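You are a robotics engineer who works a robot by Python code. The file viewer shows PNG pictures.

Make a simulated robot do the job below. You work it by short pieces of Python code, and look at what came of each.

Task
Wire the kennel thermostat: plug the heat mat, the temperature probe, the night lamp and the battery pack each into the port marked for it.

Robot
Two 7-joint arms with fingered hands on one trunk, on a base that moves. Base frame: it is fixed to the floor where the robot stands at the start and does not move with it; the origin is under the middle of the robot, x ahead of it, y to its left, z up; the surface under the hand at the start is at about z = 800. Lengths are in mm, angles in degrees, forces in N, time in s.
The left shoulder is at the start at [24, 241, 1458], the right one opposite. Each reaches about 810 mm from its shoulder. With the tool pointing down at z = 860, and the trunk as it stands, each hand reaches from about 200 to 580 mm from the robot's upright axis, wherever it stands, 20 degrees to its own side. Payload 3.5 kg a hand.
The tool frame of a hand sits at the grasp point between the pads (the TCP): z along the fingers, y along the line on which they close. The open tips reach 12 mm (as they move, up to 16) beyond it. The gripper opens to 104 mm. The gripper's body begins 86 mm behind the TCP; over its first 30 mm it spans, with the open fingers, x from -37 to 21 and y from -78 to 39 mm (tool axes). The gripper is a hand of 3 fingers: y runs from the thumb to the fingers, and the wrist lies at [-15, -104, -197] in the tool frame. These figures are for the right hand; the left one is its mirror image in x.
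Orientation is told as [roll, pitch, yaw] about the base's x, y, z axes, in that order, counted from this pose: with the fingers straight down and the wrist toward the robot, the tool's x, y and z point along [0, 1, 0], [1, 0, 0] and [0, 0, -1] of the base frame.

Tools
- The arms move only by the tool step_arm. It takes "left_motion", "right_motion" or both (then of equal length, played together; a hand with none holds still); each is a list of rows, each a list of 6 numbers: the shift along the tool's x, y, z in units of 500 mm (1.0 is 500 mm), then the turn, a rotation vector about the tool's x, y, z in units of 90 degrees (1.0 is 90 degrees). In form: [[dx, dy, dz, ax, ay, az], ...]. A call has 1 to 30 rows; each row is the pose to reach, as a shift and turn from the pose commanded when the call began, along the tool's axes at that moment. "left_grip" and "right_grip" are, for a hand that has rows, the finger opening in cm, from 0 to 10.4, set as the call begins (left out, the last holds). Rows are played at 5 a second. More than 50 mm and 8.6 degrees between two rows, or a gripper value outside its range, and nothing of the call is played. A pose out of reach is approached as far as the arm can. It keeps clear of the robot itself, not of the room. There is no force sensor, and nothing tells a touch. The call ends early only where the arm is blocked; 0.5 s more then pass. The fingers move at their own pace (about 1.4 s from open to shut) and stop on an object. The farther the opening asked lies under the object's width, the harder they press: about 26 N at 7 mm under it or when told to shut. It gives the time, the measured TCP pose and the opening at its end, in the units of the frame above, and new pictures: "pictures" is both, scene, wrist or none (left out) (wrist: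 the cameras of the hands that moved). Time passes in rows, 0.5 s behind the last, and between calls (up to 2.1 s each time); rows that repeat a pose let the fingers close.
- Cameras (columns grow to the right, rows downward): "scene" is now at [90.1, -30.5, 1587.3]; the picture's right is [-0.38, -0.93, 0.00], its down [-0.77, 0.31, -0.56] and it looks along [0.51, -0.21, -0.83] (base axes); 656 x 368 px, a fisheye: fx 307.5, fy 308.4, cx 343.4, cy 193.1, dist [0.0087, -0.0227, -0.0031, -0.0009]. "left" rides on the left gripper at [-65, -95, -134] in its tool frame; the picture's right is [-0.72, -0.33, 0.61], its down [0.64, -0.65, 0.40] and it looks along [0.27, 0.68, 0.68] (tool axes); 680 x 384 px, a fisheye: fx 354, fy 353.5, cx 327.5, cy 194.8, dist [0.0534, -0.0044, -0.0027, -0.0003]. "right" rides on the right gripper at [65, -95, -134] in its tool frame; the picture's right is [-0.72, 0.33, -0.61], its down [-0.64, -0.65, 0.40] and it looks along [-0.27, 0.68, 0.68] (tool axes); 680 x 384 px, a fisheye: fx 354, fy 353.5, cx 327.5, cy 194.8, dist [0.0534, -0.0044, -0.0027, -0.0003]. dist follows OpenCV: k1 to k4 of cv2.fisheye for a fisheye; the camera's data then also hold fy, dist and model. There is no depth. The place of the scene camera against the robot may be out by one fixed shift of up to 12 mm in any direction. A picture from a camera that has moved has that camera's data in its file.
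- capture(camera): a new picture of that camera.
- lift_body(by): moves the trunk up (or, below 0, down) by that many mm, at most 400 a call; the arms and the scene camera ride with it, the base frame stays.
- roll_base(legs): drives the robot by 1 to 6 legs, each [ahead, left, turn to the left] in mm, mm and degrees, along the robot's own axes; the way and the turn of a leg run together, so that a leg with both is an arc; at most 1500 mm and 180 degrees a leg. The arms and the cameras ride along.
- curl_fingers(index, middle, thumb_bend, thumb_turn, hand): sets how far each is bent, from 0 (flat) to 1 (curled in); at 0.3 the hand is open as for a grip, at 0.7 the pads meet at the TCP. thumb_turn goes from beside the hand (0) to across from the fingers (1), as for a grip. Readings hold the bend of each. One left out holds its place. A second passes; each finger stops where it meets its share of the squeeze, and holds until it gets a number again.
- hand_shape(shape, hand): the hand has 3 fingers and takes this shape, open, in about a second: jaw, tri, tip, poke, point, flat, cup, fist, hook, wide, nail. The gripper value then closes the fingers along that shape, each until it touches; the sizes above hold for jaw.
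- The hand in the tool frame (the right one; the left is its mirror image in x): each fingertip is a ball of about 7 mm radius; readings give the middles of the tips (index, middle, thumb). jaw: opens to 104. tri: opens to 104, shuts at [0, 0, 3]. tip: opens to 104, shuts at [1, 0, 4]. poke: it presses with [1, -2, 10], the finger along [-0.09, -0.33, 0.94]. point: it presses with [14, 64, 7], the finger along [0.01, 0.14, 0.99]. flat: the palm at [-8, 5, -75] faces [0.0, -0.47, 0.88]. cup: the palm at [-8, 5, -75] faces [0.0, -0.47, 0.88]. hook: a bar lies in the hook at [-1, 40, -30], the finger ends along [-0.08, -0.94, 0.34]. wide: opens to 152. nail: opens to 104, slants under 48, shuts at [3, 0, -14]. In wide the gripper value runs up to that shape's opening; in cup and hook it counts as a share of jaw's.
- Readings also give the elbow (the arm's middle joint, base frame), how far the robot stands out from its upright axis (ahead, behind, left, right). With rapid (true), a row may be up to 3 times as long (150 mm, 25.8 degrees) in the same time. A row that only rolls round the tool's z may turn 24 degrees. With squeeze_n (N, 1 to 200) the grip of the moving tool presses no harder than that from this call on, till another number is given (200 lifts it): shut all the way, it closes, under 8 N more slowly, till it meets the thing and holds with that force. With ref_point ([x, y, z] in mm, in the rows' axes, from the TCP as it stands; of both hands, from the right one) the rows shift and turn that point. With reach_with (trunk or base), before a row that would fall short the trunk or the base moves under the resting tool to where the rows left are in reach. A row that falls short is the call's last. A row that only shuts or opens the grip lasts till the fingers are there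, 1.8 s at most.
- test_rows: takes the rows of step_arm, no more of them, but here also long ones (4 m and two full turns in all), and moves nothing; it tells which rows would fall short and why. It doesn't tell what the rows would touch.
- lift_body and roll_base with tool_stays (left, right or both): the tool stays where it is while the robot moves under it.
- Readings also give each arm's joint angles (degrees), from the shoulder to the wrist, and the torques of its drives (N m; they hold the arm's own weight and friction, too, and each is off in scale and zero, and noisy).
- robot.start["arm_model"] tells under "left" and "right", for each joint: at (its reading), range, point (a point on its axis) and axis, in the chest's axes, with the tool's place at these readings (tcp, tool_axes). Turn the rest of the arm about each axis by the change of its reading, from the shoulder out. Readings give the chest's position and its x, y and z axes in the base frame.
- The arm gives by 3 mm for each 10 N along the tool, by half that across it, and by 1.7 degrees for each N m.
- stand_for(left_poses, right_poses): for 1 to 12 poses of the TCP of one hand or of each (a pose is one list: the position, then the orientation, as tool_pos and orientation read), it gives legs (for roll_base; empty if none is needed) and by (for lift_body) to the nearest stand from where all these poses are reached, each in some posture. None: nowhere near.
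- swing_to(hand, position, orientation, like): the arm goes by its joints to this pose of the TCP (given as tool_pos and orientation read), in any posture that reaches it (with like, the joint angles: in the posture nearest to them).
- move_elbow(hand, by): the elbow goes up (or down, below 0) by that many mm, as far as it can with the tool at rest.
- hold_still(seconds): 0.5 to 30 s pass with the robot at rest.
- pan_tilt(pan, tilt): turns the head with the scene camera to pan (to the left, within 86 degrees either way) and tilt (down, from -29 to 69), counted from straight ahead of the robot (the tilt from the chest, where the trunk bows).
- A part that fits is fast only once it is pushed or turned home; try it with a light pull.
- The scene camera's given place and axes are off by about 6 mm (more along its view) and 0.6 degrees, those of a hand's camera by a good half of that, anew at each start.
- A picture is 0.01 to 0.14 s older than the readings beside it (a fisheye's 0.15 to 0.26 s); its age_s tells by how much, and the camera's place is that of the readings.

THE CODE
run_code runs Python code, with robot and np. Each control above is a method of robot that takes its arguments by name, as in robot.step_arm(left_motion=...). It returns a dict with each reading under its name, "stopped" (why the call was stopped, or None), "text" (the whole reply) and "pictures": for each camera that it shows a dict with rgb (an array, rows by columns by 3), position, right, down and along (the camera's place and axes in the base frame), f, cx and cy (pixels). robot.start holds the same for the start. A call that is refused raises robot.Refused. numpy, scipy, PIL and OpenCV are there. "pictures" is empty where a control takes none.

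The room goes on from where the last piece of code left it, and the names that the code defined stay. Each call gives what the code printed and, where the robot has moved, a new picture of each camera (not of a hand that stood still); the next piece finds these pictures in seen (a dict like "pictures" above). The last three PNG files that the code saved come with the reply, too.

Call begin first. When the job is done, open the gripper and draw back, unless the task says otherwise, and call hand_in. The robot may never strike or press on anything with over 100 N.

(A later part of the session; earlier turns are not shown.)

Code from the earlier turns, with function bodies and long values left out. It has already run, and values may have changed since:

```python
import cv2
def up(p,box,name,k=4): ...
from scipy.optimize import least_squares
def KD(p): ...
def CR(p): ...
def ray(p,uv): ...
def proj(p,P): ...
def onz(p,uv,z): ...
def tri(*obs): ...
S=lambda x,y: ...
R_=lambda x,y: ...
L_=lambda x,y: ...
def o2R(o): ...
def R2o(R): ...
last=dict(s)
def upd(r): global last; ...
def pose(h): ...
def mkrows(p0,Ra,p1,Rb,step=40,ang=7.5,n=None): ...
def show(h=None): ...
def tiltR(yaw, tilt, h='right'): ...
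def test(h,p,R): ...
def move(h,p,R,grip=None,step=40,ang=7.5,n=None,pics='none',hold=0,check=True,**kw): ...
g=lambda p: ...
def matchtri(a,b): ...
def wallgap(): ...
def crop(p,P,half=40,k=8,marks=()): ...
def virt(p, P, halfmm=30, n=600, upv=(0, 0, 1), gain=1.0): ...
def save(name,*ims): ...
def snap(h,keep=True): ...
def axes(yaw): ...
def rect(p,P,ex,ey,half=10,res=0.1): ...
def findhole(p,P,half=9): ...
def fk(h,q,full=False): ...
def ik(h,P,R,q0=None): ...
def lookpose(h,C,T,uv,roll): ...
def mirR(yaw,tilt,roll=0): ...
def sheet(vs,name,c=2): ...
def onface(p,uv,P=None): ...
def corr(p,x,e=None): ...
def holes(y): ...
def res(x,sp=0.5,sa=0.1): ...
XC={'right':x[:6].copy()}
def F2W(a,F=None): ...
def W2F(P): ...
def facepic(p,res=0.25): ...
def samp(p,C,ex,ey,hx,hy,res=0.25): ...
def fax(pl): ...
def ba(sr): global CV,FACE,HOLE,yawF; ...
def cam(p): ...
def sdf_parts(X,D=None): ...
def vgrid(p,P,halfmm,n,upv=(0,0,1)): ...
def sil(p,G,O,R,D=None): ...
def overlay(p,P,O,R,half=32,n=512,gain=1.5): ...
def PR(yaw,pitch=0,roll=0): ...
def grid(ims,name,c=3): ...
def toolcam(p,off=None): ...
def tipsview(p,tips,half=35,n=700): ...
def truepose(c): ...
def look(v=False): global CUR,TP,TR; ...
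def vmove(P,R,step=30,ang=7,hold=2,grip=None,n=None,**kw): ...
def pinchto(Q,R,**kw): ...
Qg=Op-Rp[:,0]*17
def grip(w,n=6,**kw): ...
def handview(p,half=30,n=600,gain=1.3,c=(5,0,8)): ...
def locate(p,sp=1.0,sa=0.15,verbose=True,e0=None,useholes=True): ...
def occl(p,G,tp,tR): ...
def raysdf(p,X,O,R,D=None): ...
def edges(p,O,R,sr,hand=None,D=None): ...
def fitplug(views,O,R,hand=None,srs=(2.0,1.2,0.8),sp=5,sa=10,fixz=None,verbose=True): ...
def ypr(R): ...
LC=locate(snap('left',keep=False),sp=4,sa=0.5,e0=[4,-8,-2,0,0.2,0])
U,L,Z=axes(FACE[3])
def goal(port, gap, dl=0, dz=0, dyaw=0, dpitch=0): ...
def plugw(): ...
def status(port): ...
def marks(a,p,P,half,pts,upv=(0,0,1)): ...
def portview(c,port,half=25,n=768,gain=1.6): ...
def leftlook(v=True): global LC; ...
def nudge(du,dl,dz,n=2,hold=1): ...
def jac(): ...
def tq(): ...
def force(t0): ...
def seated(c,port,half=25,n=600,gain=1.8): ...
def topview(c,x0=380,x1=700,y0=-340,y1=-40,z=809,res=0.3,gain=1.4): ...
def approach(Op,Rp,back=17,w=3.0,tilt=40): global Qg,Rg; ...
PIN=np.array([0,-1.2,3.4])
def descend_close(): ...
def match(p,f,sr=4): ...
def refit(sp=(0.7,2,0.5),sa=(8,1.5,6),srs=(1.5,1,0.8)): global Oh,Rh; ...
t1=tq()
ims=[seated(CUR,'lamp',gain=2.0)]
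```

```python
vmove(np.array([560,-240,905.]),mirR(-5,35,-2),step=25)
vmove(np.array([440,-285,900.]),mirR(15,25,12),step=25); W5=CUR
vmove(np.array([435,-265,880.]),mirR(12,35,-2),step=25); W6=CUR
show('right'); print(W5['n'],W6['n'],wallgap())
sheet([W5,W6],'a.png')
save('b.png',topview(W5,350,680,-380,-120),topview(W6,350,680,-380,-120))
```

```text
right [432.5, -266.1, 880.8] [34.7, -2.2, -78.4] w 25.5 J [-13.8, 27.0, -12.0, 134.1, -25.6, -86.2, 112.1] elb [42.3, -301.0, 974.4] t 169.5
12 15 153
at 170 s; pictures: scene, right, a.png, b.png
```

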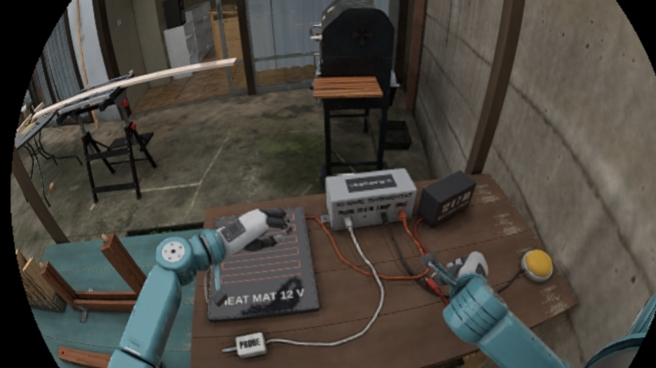

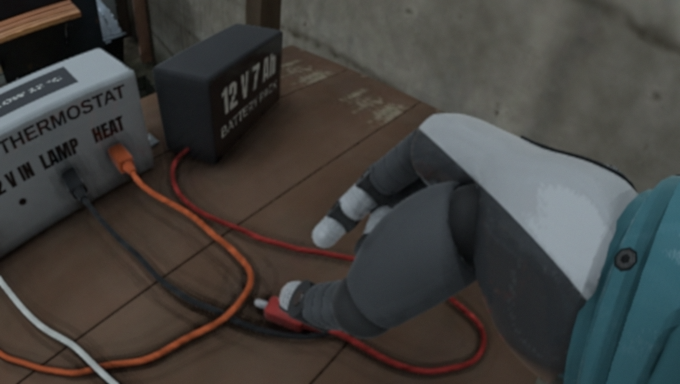

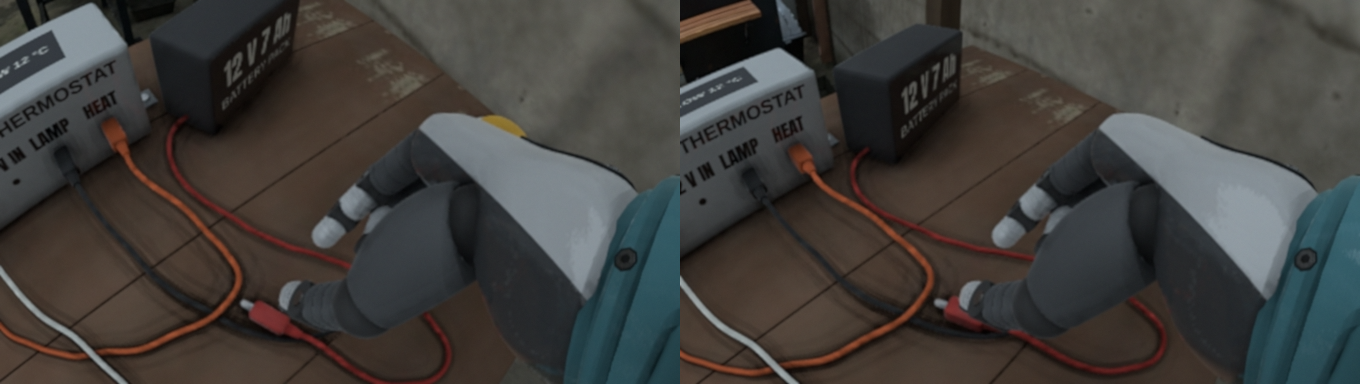

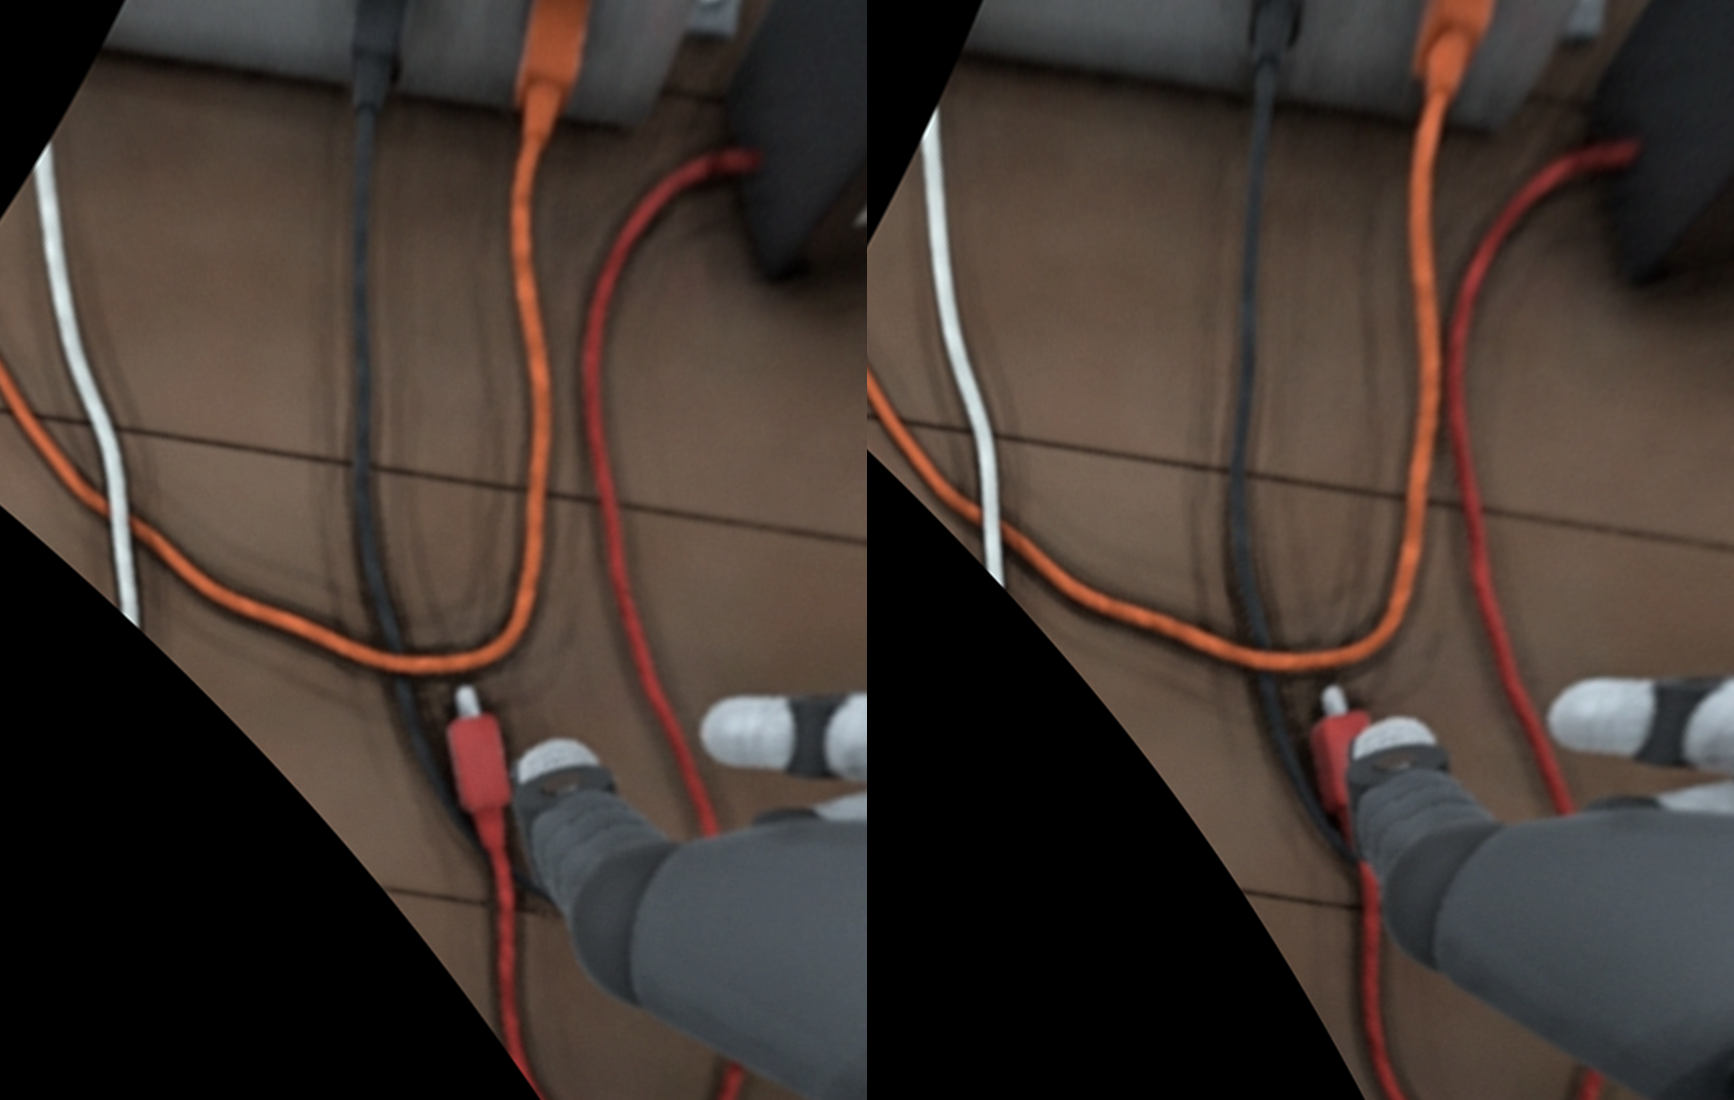

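```python
Op,Rp=fitplug([W5],np.array([464.5,-261.5,810.3]),PR(11),sp=[4,4,0.3],sa=[3,1,8])
def planeview(c,O,Rp,z,half=40,res=0.1,gain=1.8):
    ex=-np.array([Rp[0,1],Rp[1,1],0]); ey=-np.array([Rp[0,0],Rp[1,0],0]); C=np.array([O[0],O[1],z])+ey*17
    a=np.clip(rect(c,C,ex,ey,half,res)[0]*gain,0,255).astype(np.uint8); n=len(a)//2
    cv2.rectangle(a,(n-70,n-170),(n+70,n+100),(0,255,0),1); cv2.drawMarker(a,(n,n),(0,255,0)); return a
save('a.png',overlay(W5,Op-Rp[:,0]*12,Op,Rp,n=801),planeview(W5,Op,Rp,806.5))
```

```text
fit [ 464.45 -260.67  810.26] yaw,pitch,roll [10.57  0.18  0.17] n [188] med 0.12
at 170 s; pictures: a.png
```

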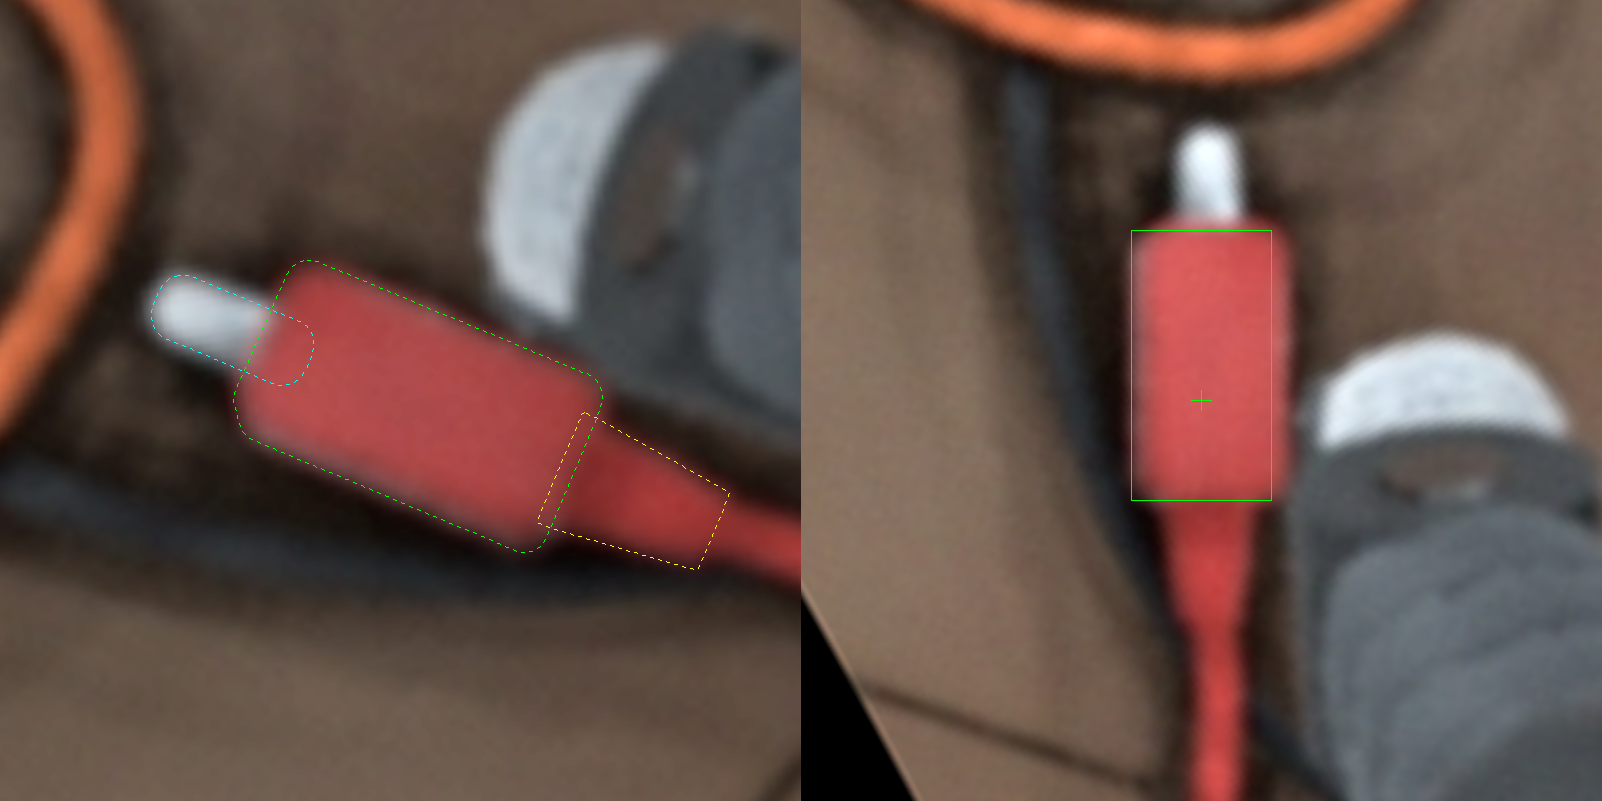

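```python
Rg=mirR(10.5,40,-2); ax=Rp[:,0].copy(); ax[2]=0; lat=np.array([-ax[1],ax[0],0])
TH=np.array([0.2,-22.8,3.2])
def thumbto(l,z,back=14,**kw):
    Q=Op-ax*back+lat*l; Q[2]=z; r=vmove(Q-Rg@TH,Rg,**kw); d=TP+TR@TH-Op; print('thumb back,lat,z',-d@ax,d@lat,(TP+TR@TH)[2],'n',CUR['n'],last['right_joint angles']); return r
thumbto(17.5,840,grip=3.0,step=20)
thumbto(17.5,824,step=8)
thumbto(17,817.5,step=4,hold=1)
print(last['right_fingertips'])
save('a.png',overlay(CUR,Op-Rp[:,0]*12,Op,Rp,half=40,n=800))
```

```text
thumb back,lat,z 14.649691932728206 15.097562081892582 840.2503226260177 n 11 [-15.5, 25.8, -12.8, 124.8, -31.0, -73.9, 121.5]
thumb back,lat,z 13.60986571637358 18.95853743872274 825.8003633746953 n 9 [-15.4, 24.2, -13.7, 121.5, -33.3, -71.8, 123.3]
thumb back,lat,z 13.64374852147945 17.751421185037454 818.3368282291077 n 8 [-15.7, 24.3, -13.6, 119.9, -33.5, -69.9, 124.1]
[[-0.5, 21.6, 4.1], [-9.5, -3.1, -47.7], [0.6, -22.4, 3.2]]
at 172 s; pictures: scene, right, a.png
```

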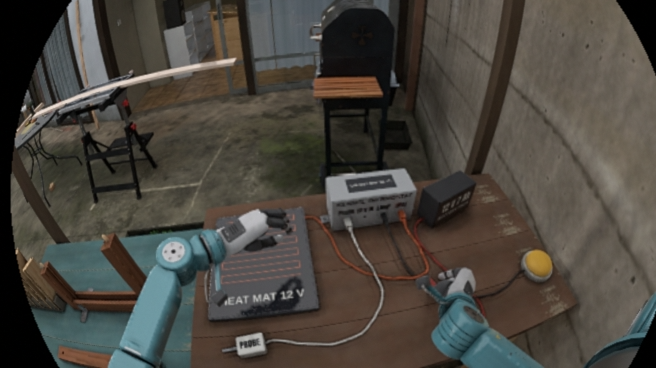

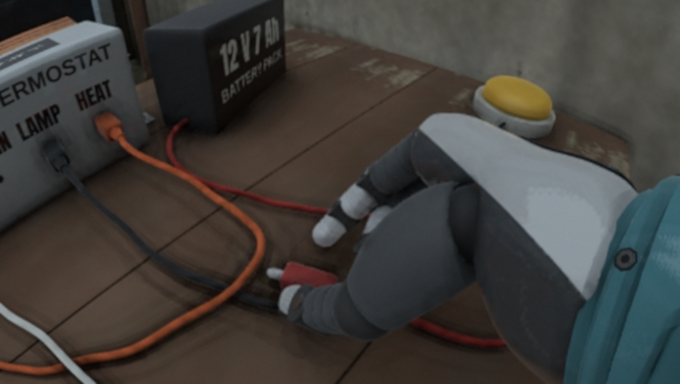

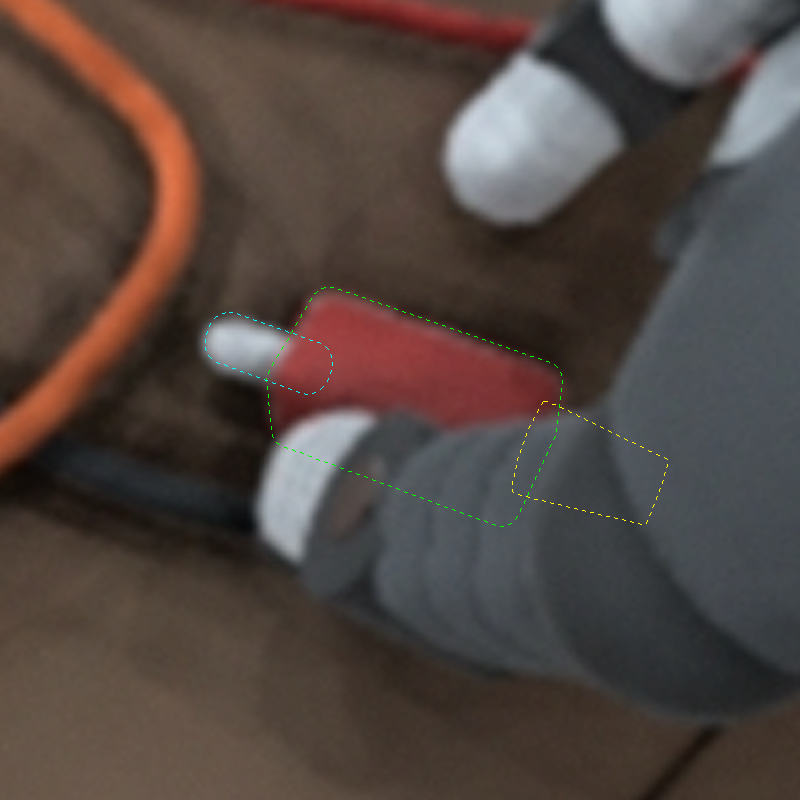

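```python
ims=[]
for l,z in ((11,816.3),(4,814.3),(-6,813.5)):
    thumbto(l,z,step=3,hold=1); ims.append(overlay(CUR,Op-Rp[:,0]*12-lat*8,Op,Rp,half=40,n=600))
grid(ims,'a.png',3)
```

```text
thumb back,lat,z 13.902568331751974 12.586108638963509 816.1866081310428 n 6 [-15.8, 25.0, -12.5, 119.4, -31.7, -69.1, 124.0]
thumb back,lat,z 13.841405523105502 3.0465472593476073 813.9517566810882 n 6 [-15.6, 25.8, -12.1, 118.6, -31.4, -68.7, 124.6]
thumb back,lat,z 14.455134226586132 -6.384114796454828 813.1766540377226 n 4 [-15.8, 27.0, -10.9, 118.2, -29.9, -67.3, 124.3]
at 176 s; pictures: scene, right, a.png
```

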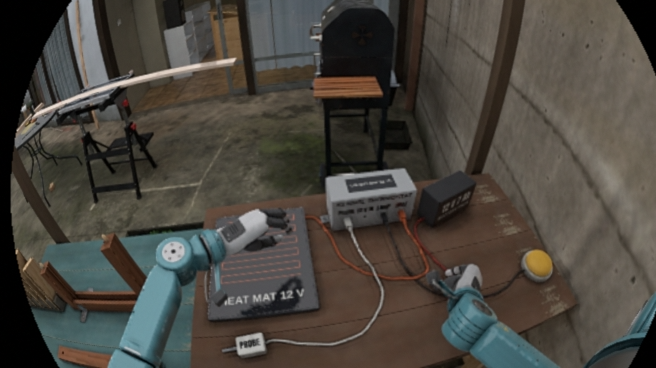

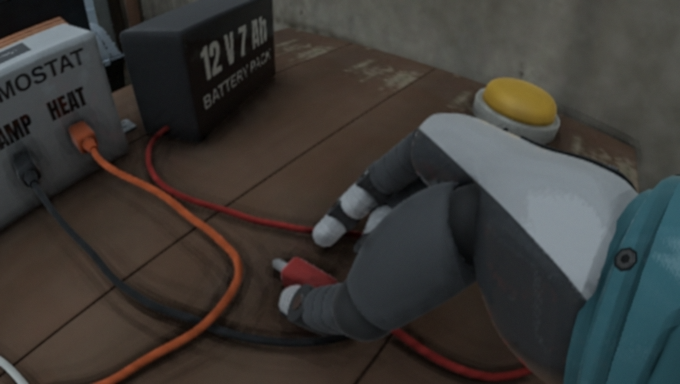

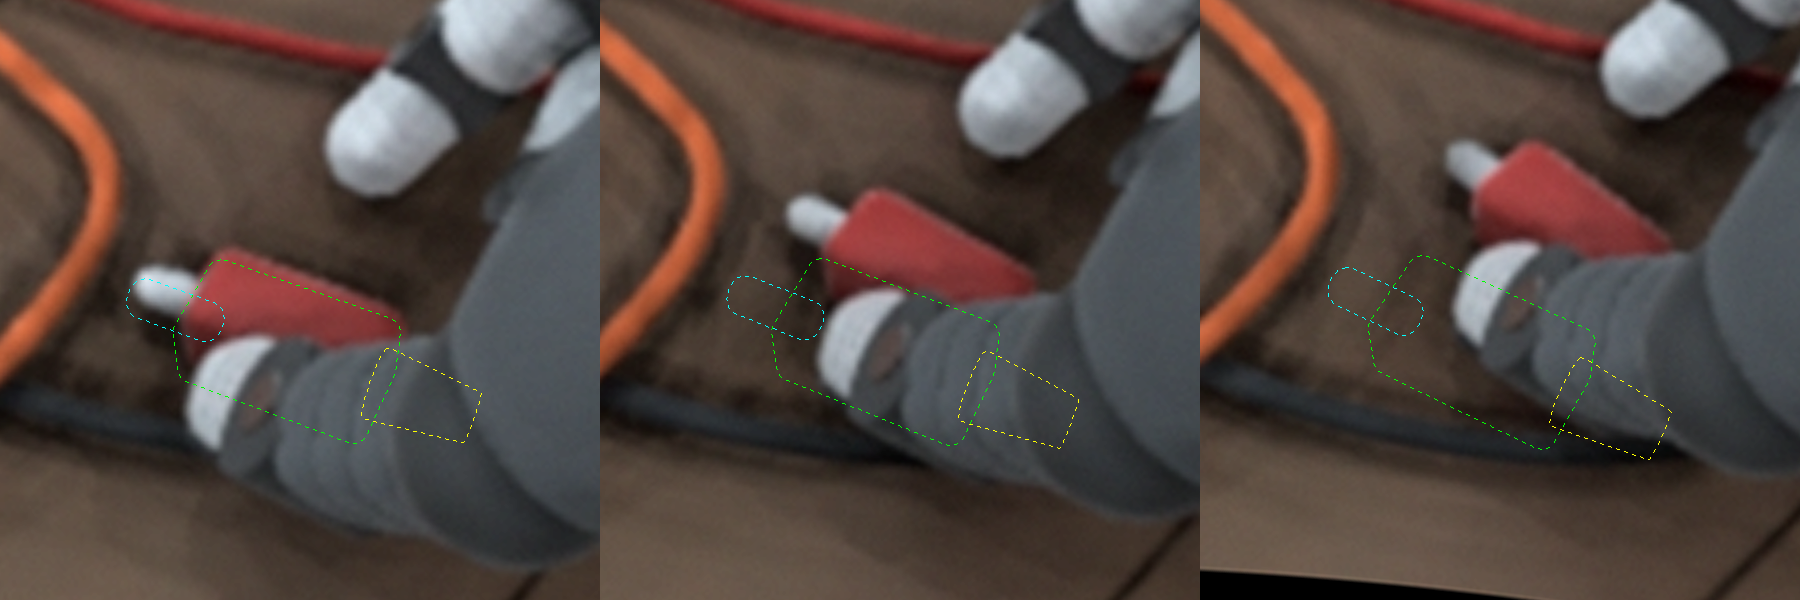

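```python
thumbto(-2,815,step=3,hold=0); thumbto(0,840,step=10,hold=0)
vmove(np.array([440,-300,895.]),mirR(12,25,12),step=25); W7=CUR
vmove(np.array([440,-262,885.]),mirR(0,35,-2),step=25); W8=CUR; print(W7['n'],W8['n'])
save('b.png',topview(W7,380,520,-350,-210,z=810.3,res=0.2),topview(W8,380,520,-350,-210,z=810.3,res=0.2))
```

```text
thumb back,lat,z 14.279414693605803 -2.9724707062873477 814.2097779340227 n 6 [-15.8, 26.2, -11.2, 118.7, -30.6, -68.2, 124.2]
thumb back,lat,z 14.162106432989594 0.34421094062743773 837.2690786354121 n 8 [-15.2, 27.6, -10.9, 123.9, -27.8, -73.3, 121.4]
8 8
at 180 s; pictures: scene, right, b.png
```

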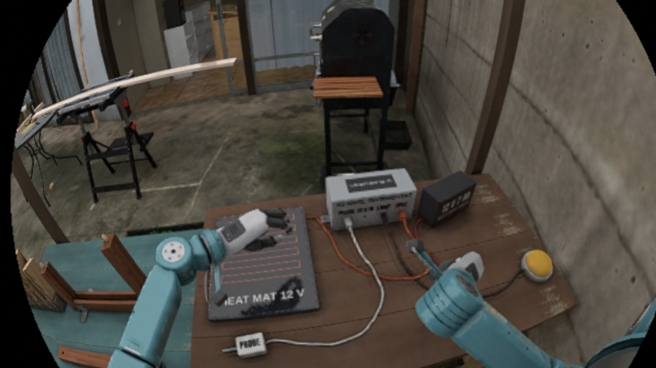

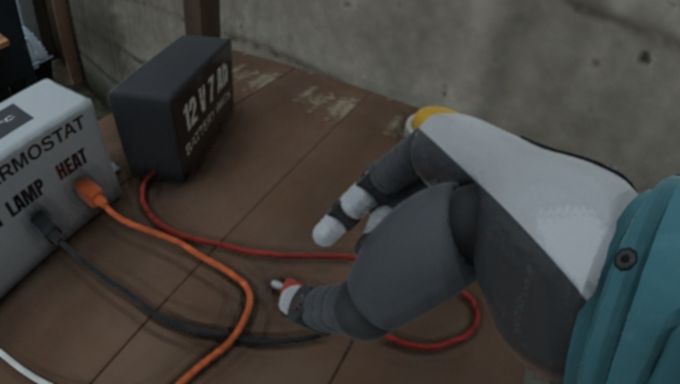

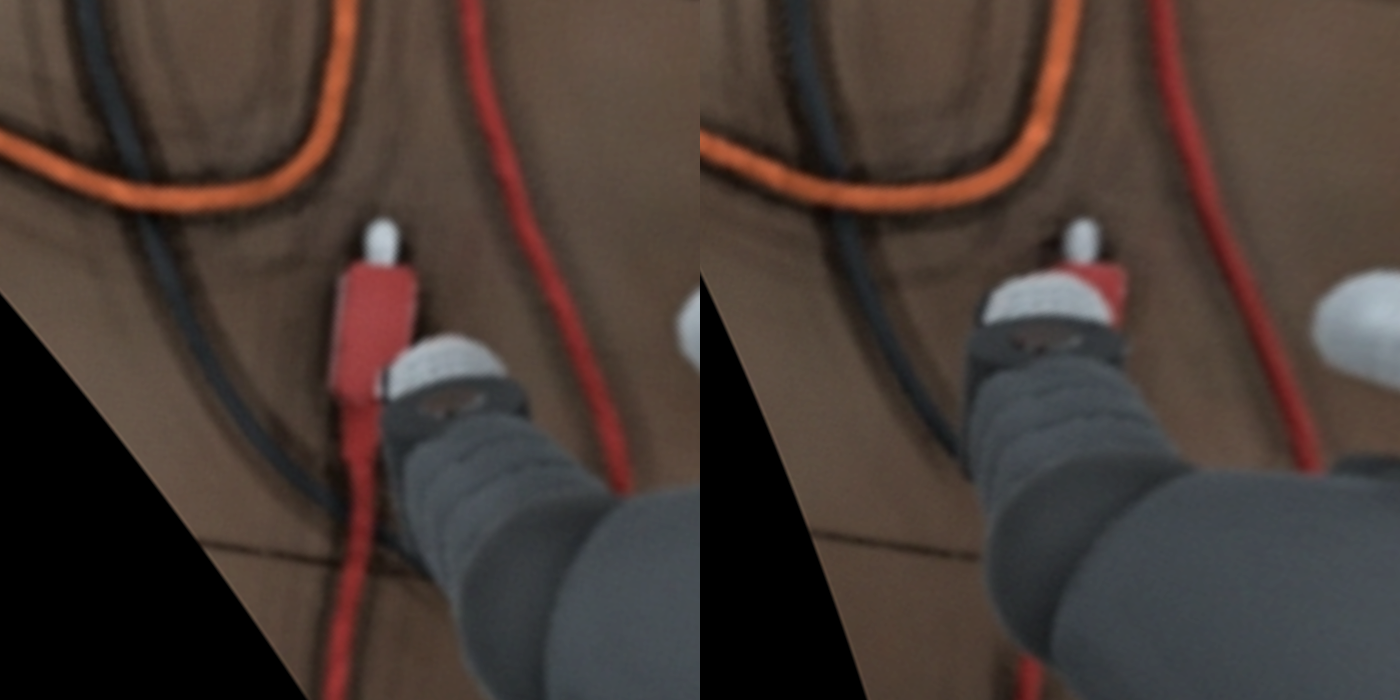

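```python
Op,Rp=fitplug([W7],np.array([467,-285.8,810.3]),PR(-5),sp=[4,4,0.3],sa=[3,1,8],hand=truepose(W7))
approach(Op,Rp,w=2.6,tilt=38); print(CUR['n'],CUR['e'],last['right_joint angles'],wallgap())
save('a.png',overlay(W7,Op-Rp[:,0]*12,Op,Rp,half=40,n=700),overlay(CUR,Op-Rp[:,0]*12,Op,Rp,half=40,n=700))
```

```text
fit [ 466.47 -285.71  810.29] yaw,pitch,roll [-6.32 -0.13  2.91] n [169] med 0.2
pinch err [-2.97  0.03 -0.25] ang [-0.1   0.02  0.1 ] read [443.6, -284.4, 842.1] w 25.0
pinch err [-0.03 -0.48  0.85] ang [0.06 0.07 0.07] read [447.8, -285.5, 825.6] w 25.0
0 [0. 0. 0. 0. 0. 0.] [-5.8, 24.1, -20.0, 117.0, -34.3, -90.8, 133.0] 180
at 182 s; pictures: scene, right, a.png
```

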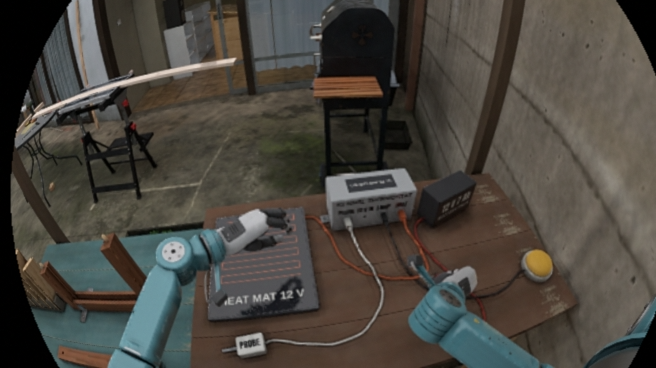

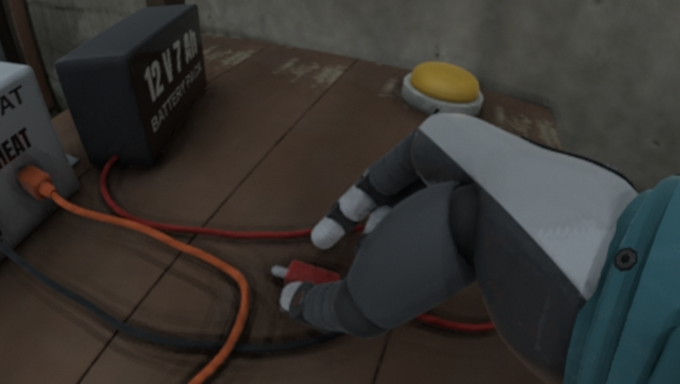

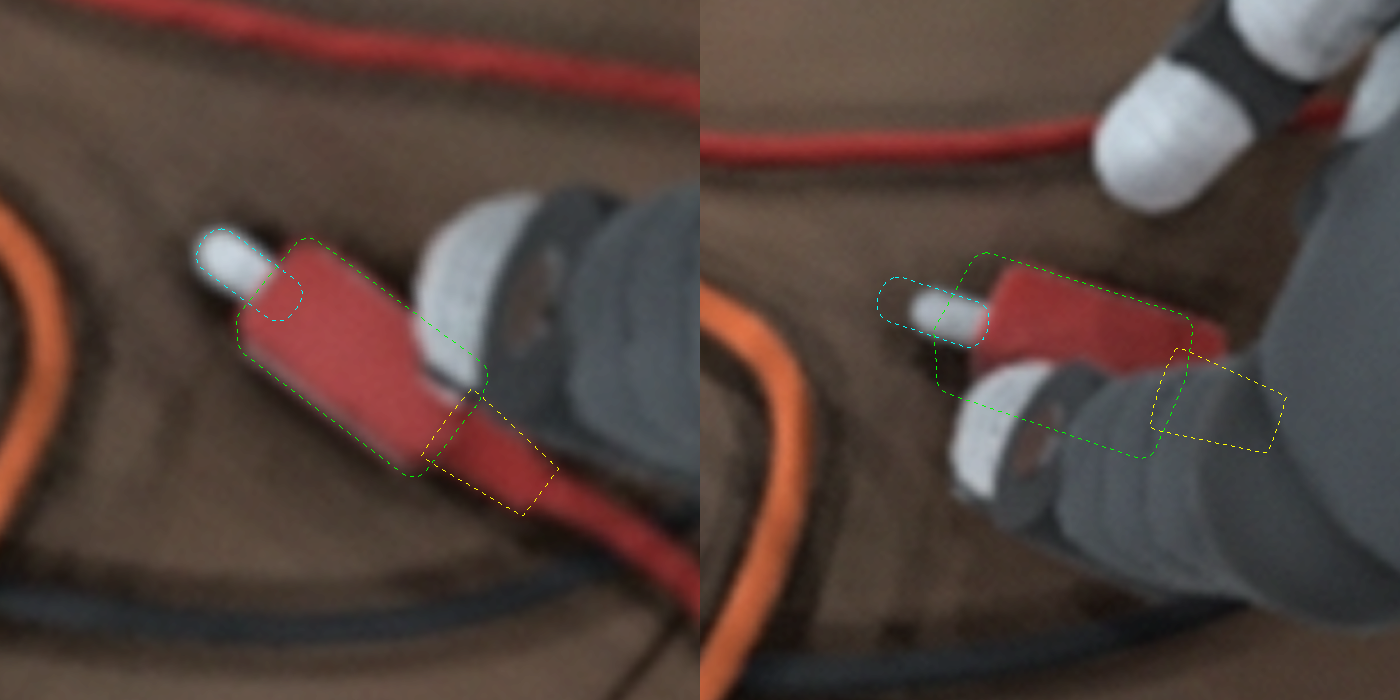

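```python
for c in (W5,W6,W7,W8): print(c['e'],c['n'],c['tp'])
def tabloc(p,ref,e0):
    # match patches lying on the table (or just above it) against a located view
    xc=XC['right']; e=np.array(e0,float); ex=np.array([0,-1.,0]); ey=np.array([-1.,0,0])
    pts=[([466,-286,811],11),([485,-275,812],14),([500,-234,807],14),([487,-240,809],12),([535,-296,806],14),([560,-575,804],35),([515,-590,804],30),([635,-590,804],35),([620,-320,807],16)]
    for sr in (8,3):
        c=corr(p,xc,e); ob=[]
        for P,h in pts:
            P=np.array(P,float); T,i1=samp(ref,P,ex,ey,h,h); a,i2=samp(c,P,ex,ey,h+sr,h+sr)
            if not(i1.all() and i2.all()): continue
            r=cv2.matchTemplate(a,T,cv2.TM_CCOEFF_NORMED); iy,ix=np.unravel_index(r.argmax(),r.shape)
            if sr==3: print(P,round(r.max(),2),(ix-sr*4)/4,(iy-sr*4)/4)
            if r.max()>0.8: ob.append((P,proj(c,P+(ix-sr*4)/4*ex+(iy-sr*4)/4*ey)))
        W=np.array([o[0] for o in ob]); UV=np.array([o[1] for o in ob])
        e=least_squares(lambda e:np.r_[((proj(corr(p,xc,e),W)-UV)/0.6).ravel(),(e-e0)[:3]/[2,2,1],(e-e0)[3:]/0.25],e,loss='soft_l1').x
    print(len(ob),e); return e
raw=snap('right',keep=False)
e1=tabloc(raw,W8,W8['e']); c=corr(raw,XC['right'],e1)
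save('a.png',overlay(c,Op-Rp[:,0]*12,Op,Rp,half=40,n=700))
```

```text
[ 0.18  0.59 -0.64  0.02 -0.26  0.02] 12 [ 439.5 -285.7  899.4]
[ 1.35  0.   -0.96  0.34 -0.08  0.27] 15 [ 432.5 -266.1  880.8]
[ 1.55  0.81  0.09  0.02 -0.18 -0.05] 8 [ 436.6 -301.2  898. ]
[ 2.39 -0.83 -0.64  0.02 -0.2   0.09] 8 [ 435.5 -262.   887.1]
[ 466. -286.  811.] 0.64 -0.5 -0.25
[ 485. -275.  812.] 0.94 -0.25 0.0
[ 487. -240.  809.] 0.96 0.25 -0.25
[ 535. -296.  806.] 0.91 1.0 1.5
[ 560. -575.  804.] 0.99 -0.5 0.0
[ 515. -590.  804.] 0.99 -0.5 -0.25
[ 635. -590.  804.] 0.99 -0.75 0.5
[ 620. -320.  807.] 0.87 0.25 -0.5
7 [ 3.51  0.69 -0.37 -0.23 -0.17  0.11]
at 182 s; pictures: a.png
```

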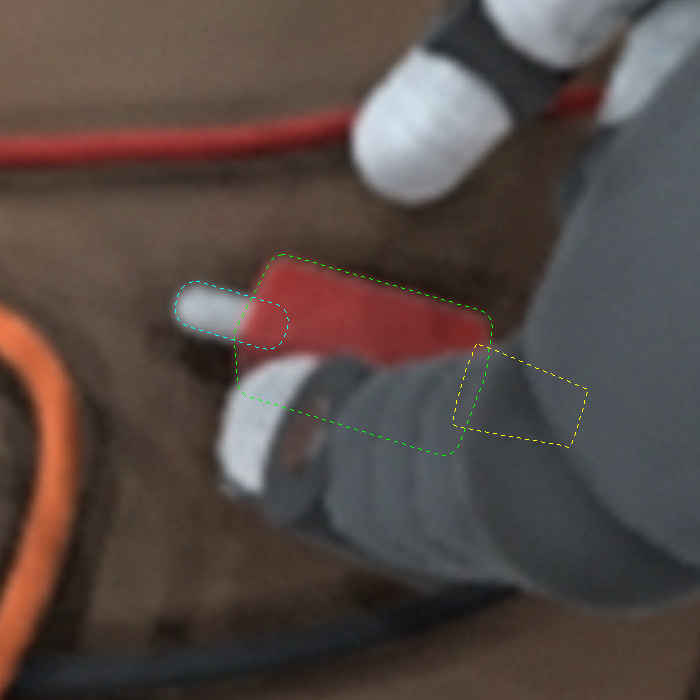

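```python
import io,contextlib
REF=c; EL=e1.copy(); _look=look
def look(v=False):
    global CUR,TP,TR,EL
    raw=snap('right',keep=False); CUR=locate(raw,sp=2.0,sa=0.25,verbose=v)
    if CUR['n']<5:
        try:
            with contextlib.redirect_stdout(io.StringIO()): EL=tabloc(raw,REF,EL)
        except Exception as ex: print('tabloc failed',ex)
        CUR=corr(raw,XC['right'],EL); CUR['e']=EL; CUR['n']=-1
    TP,TR=truepose(CUR); return CUR
look(); print(CUR['e'],TP+TR@PIN-Qg)
pinchto(Qg+[0,0,7],Rg,step=5,hold=1); a=overlay(CUR,Op-Rp[:,0]*12,Op,Rp,half=40,n=600)
pinchto(Qg+[0,0,2],Rg,step=5,hold=1)
for i in range(2):
    d=Qg-(TP+TR@PIN)
    if np.abs(d).max()<0.6: break
    vmove(TP+d,TR,n=2,hold=1); print('err',TP+TR@PIN-Qg,CUR['e'])
save('a.png',a,overlay(CUR,Op-Rp[:,0]*12,Op,Rp,half=40,n=600))
```

```text
[ 3.51  0.69 -0.37 -0.23 -0.17  0.11] [ 4.09 -0.32 10.95]
pinch err [ 0.52  0.2  -0.34] ang [-0.19 -0.21  0.18] read [444.7, -285.5, 821.3] w 25.0
pinch err [0.26 0.14 1.02] ang [-0.08  0.16 -0.3 ] read [444.0, -285.3, 817.5] w 25.0
err [-1.03  0.31 -0.47] [ 2.56  1.27  0.84 -0.05 -0.09  0.14]
err [-1.41 -0.16 -0.62] [ 2.18  1.02  0.45 -0.15 -0.    0.15]
at 184 s; pictures: scene, right, a.png
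```

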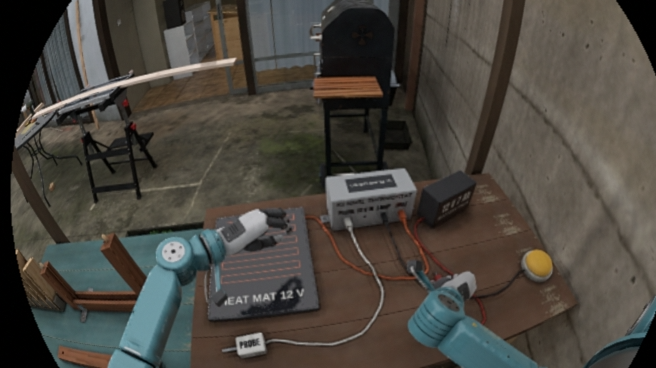

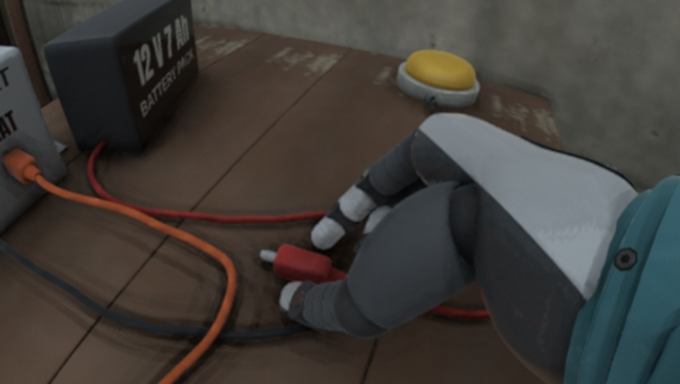

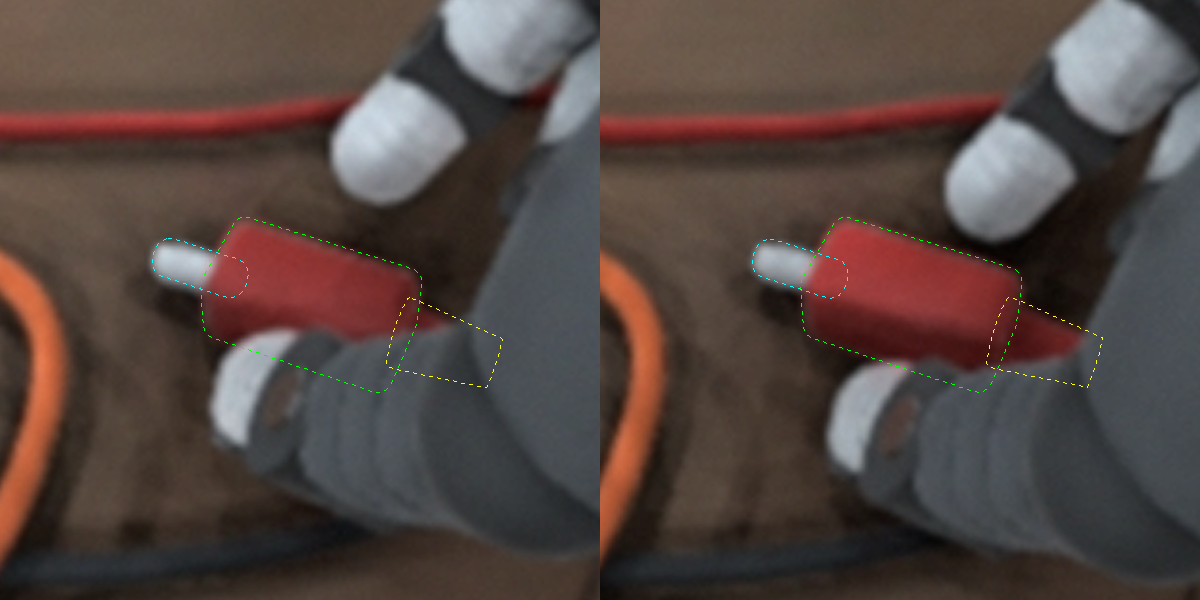

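```python
vmove(TP+[0.8,0,0.6],TR,n=2,hold=1); print('err',TP+TR@PIN-Qg)
grip(0.0); G0=CUR
vmove(TP+[0,0,10],TR,step=4); vmove(TP+[0,3,35],TR,step=8)
print(last['right_grip_width'],last['right_fingertips'])
save('a.png',handview(G0,gain=1.5),handview(CUR,gain=1.5))
```

```text
err [ 0.46  0.09 -0.99]
w 7.7 [[1.1, 9.6, 4.0], [-9.0, -1.2, -58.6], [0.2, -13.0, 1.9]] [0.68, 1.0, 0.65, 1.0]
7.7 [[1.1, 9.6, 4.0], [-9.0, -1.2, -58.6], [0.2, -13.0, 1.9]]
at 190 s; pictures: scene, right, a.png
```

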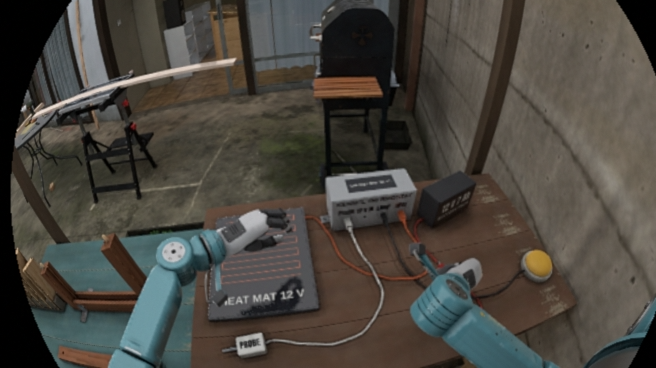

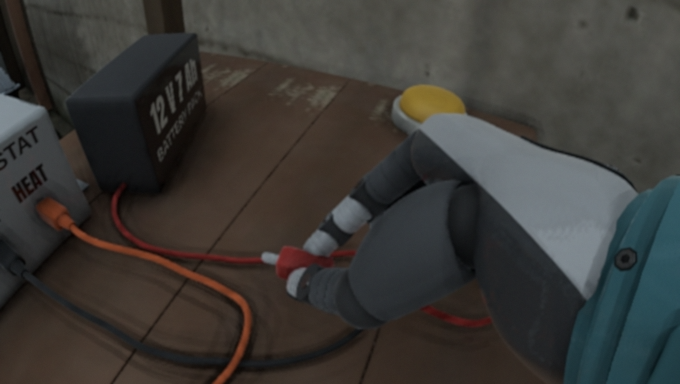

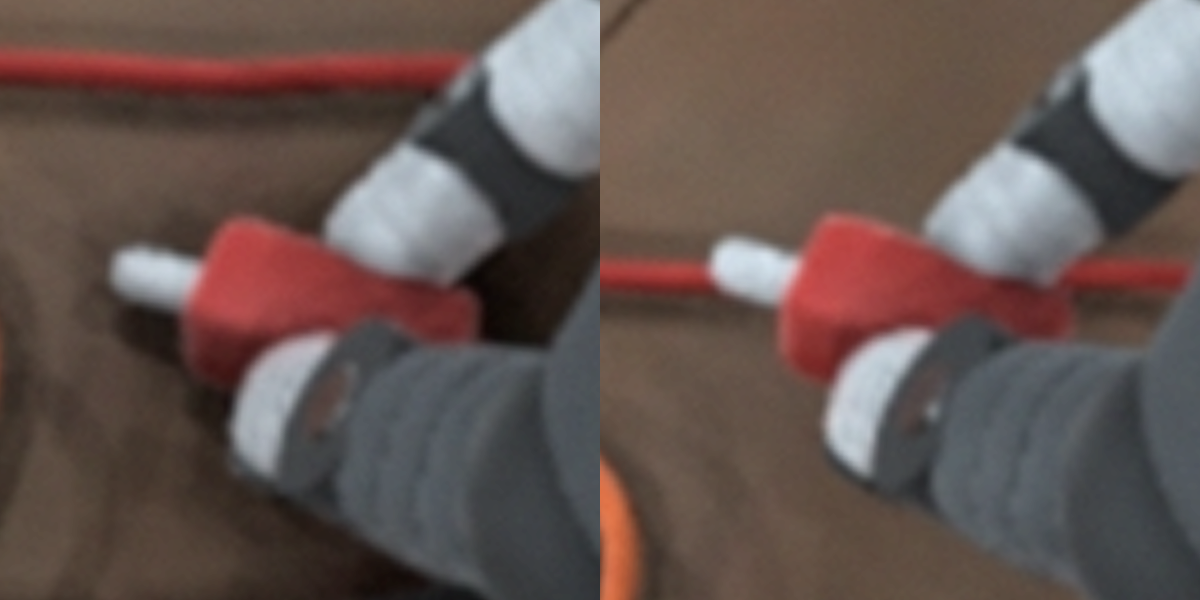

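```python
look=_look
Oh=np.array([12.6,-2.0,15.6]); Rh=TR.T@PR(-6,0,-8)
R=mirR(-8.8,38,-2)
for Pw in ([480,-245,875],[550,-185,875]):
    r=vmove(np.array(Pw,float),R,step=15); print(TP,CUR['n'],last['right_grip_width'])
T=TP+TR@Oh
P,Rl=lookpose('left',np.array([505,100,925.]),T,(480,150),0); print(P,CUR['position'])
r=move('left',P,Rl,hold=2,step=30); show('left')
LC['e']=np.array([5,-9,-2.2,0.05,0,0]); leftlook(); look()
O,R=plugw()
O7,R7=fitplug([CUR,LC],O,R,hand=(TP,TR),sp=4,sa=[6,3,5],srs=(2,1.2,0.8)); print(TR.T@(O7-TP),ypr(R))
save('a.png',overlay(CUR,O-R[:,0]*10,O7,R7,n=768,gain=1.5),overlay(LC,O-R[:,0]*10,O7,R7,n=768,gain=1.8))
```

```text
[ 480.1  -244.07  875.3 ] 11 8.1
[ 547.91 -187.21  874.62] 26 7.4
[620.92 -32.   906.39] [ 532.43  -84.32 1015.42]
left [620.3, -31.3, 906.7] [9.2, -45.4, -78.1] w 9.9 J [43.4, -1.5, -32.5, 51.8, 102.2, -44.4, -95.2] elb [306.9, 290.7, 1020.9] t 195.8
left locate n 17 e [  6.16 -10.51  -2.91   0.14   0.04  -0.06] rms px 0.14
fit [ 566.04 -187.48  870.76] yaw,pitch,roll [-7.42 -1.37 -9.54] n [115, 112] med 0.18
[12.08 -2.9  14.19] [-8.82  0.41 -8.1 ]
at 196 s; pictures: scene, right, left, a.png
```

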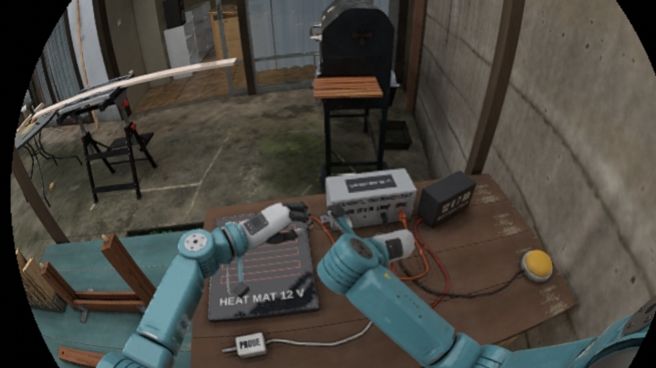

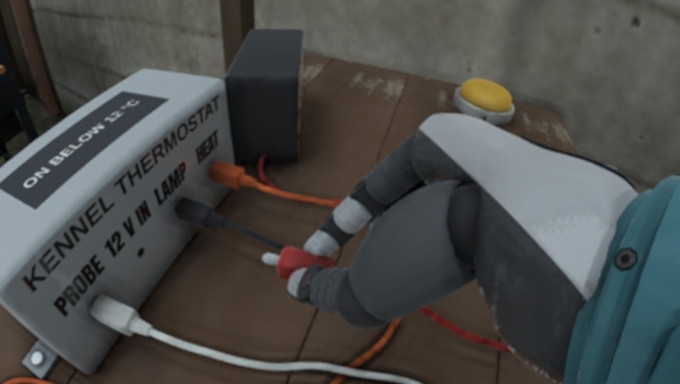

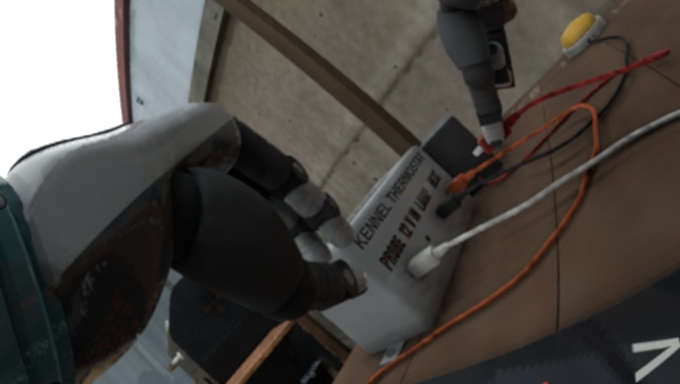

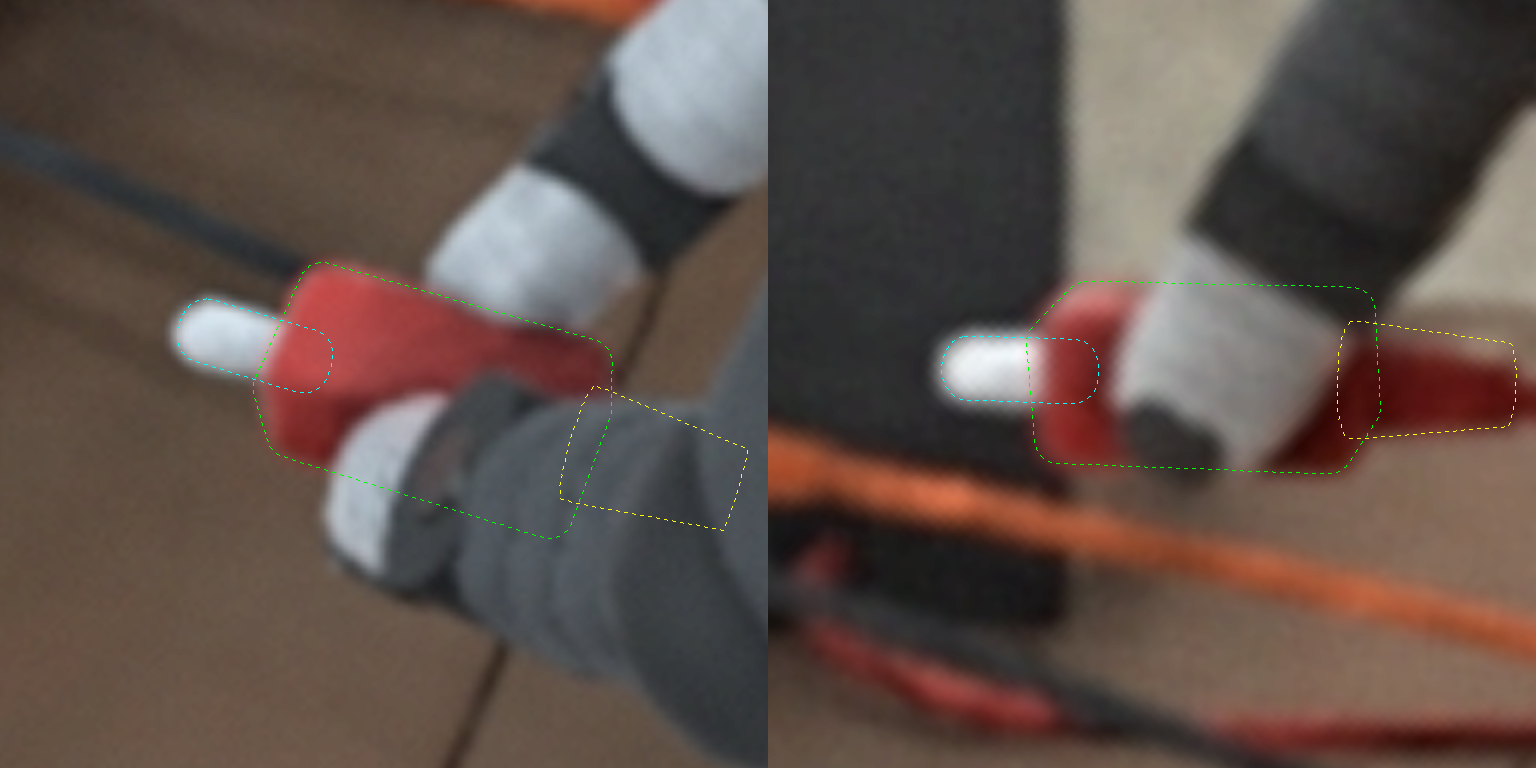

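```python
Oh=TR.T@(O7-TP); Rh=TR.T@R7; ROLL=ypr(R7)[2]; M0=CUR; print(R2o(goal('v12',5)[1]))
pl,Rl=pose('left'); r=move('left',pl+[-15,120,10],Rl,step=30)
for gap,dz in ((30,8),(8,0)):
    vmove(*goal('v12',gap,dz=dz),step=12); e=status('v12')
nudge(-4.5-e[0],-0.8*e[1],-0.8*e[2]); e=status('v12')
save('a.png',portview(CUR,'v12',gain=1.9),handview(M0,n=768)[:,:500],handview(CUR,n=768)[:,:500])
```

```text
[  39.43   -1.89 -100.68]
tip (in,left,up) [-29.89  -0.25   7.38] yaw,pitch [ 0.26 -0.1 ] n 27 w 7.6
tip (in,left,up) [-8.27 -1.02 -0.16] yaw,pitch [-0.25 -0.08] n 25 w 7.6
tip (in,left,up) [-5.71 -0.18  0.17] yaw,pitch [-0.21 -0.1 ] n 22 w 7.6
at 201 s; pictures: scene, right, left, a.png
```

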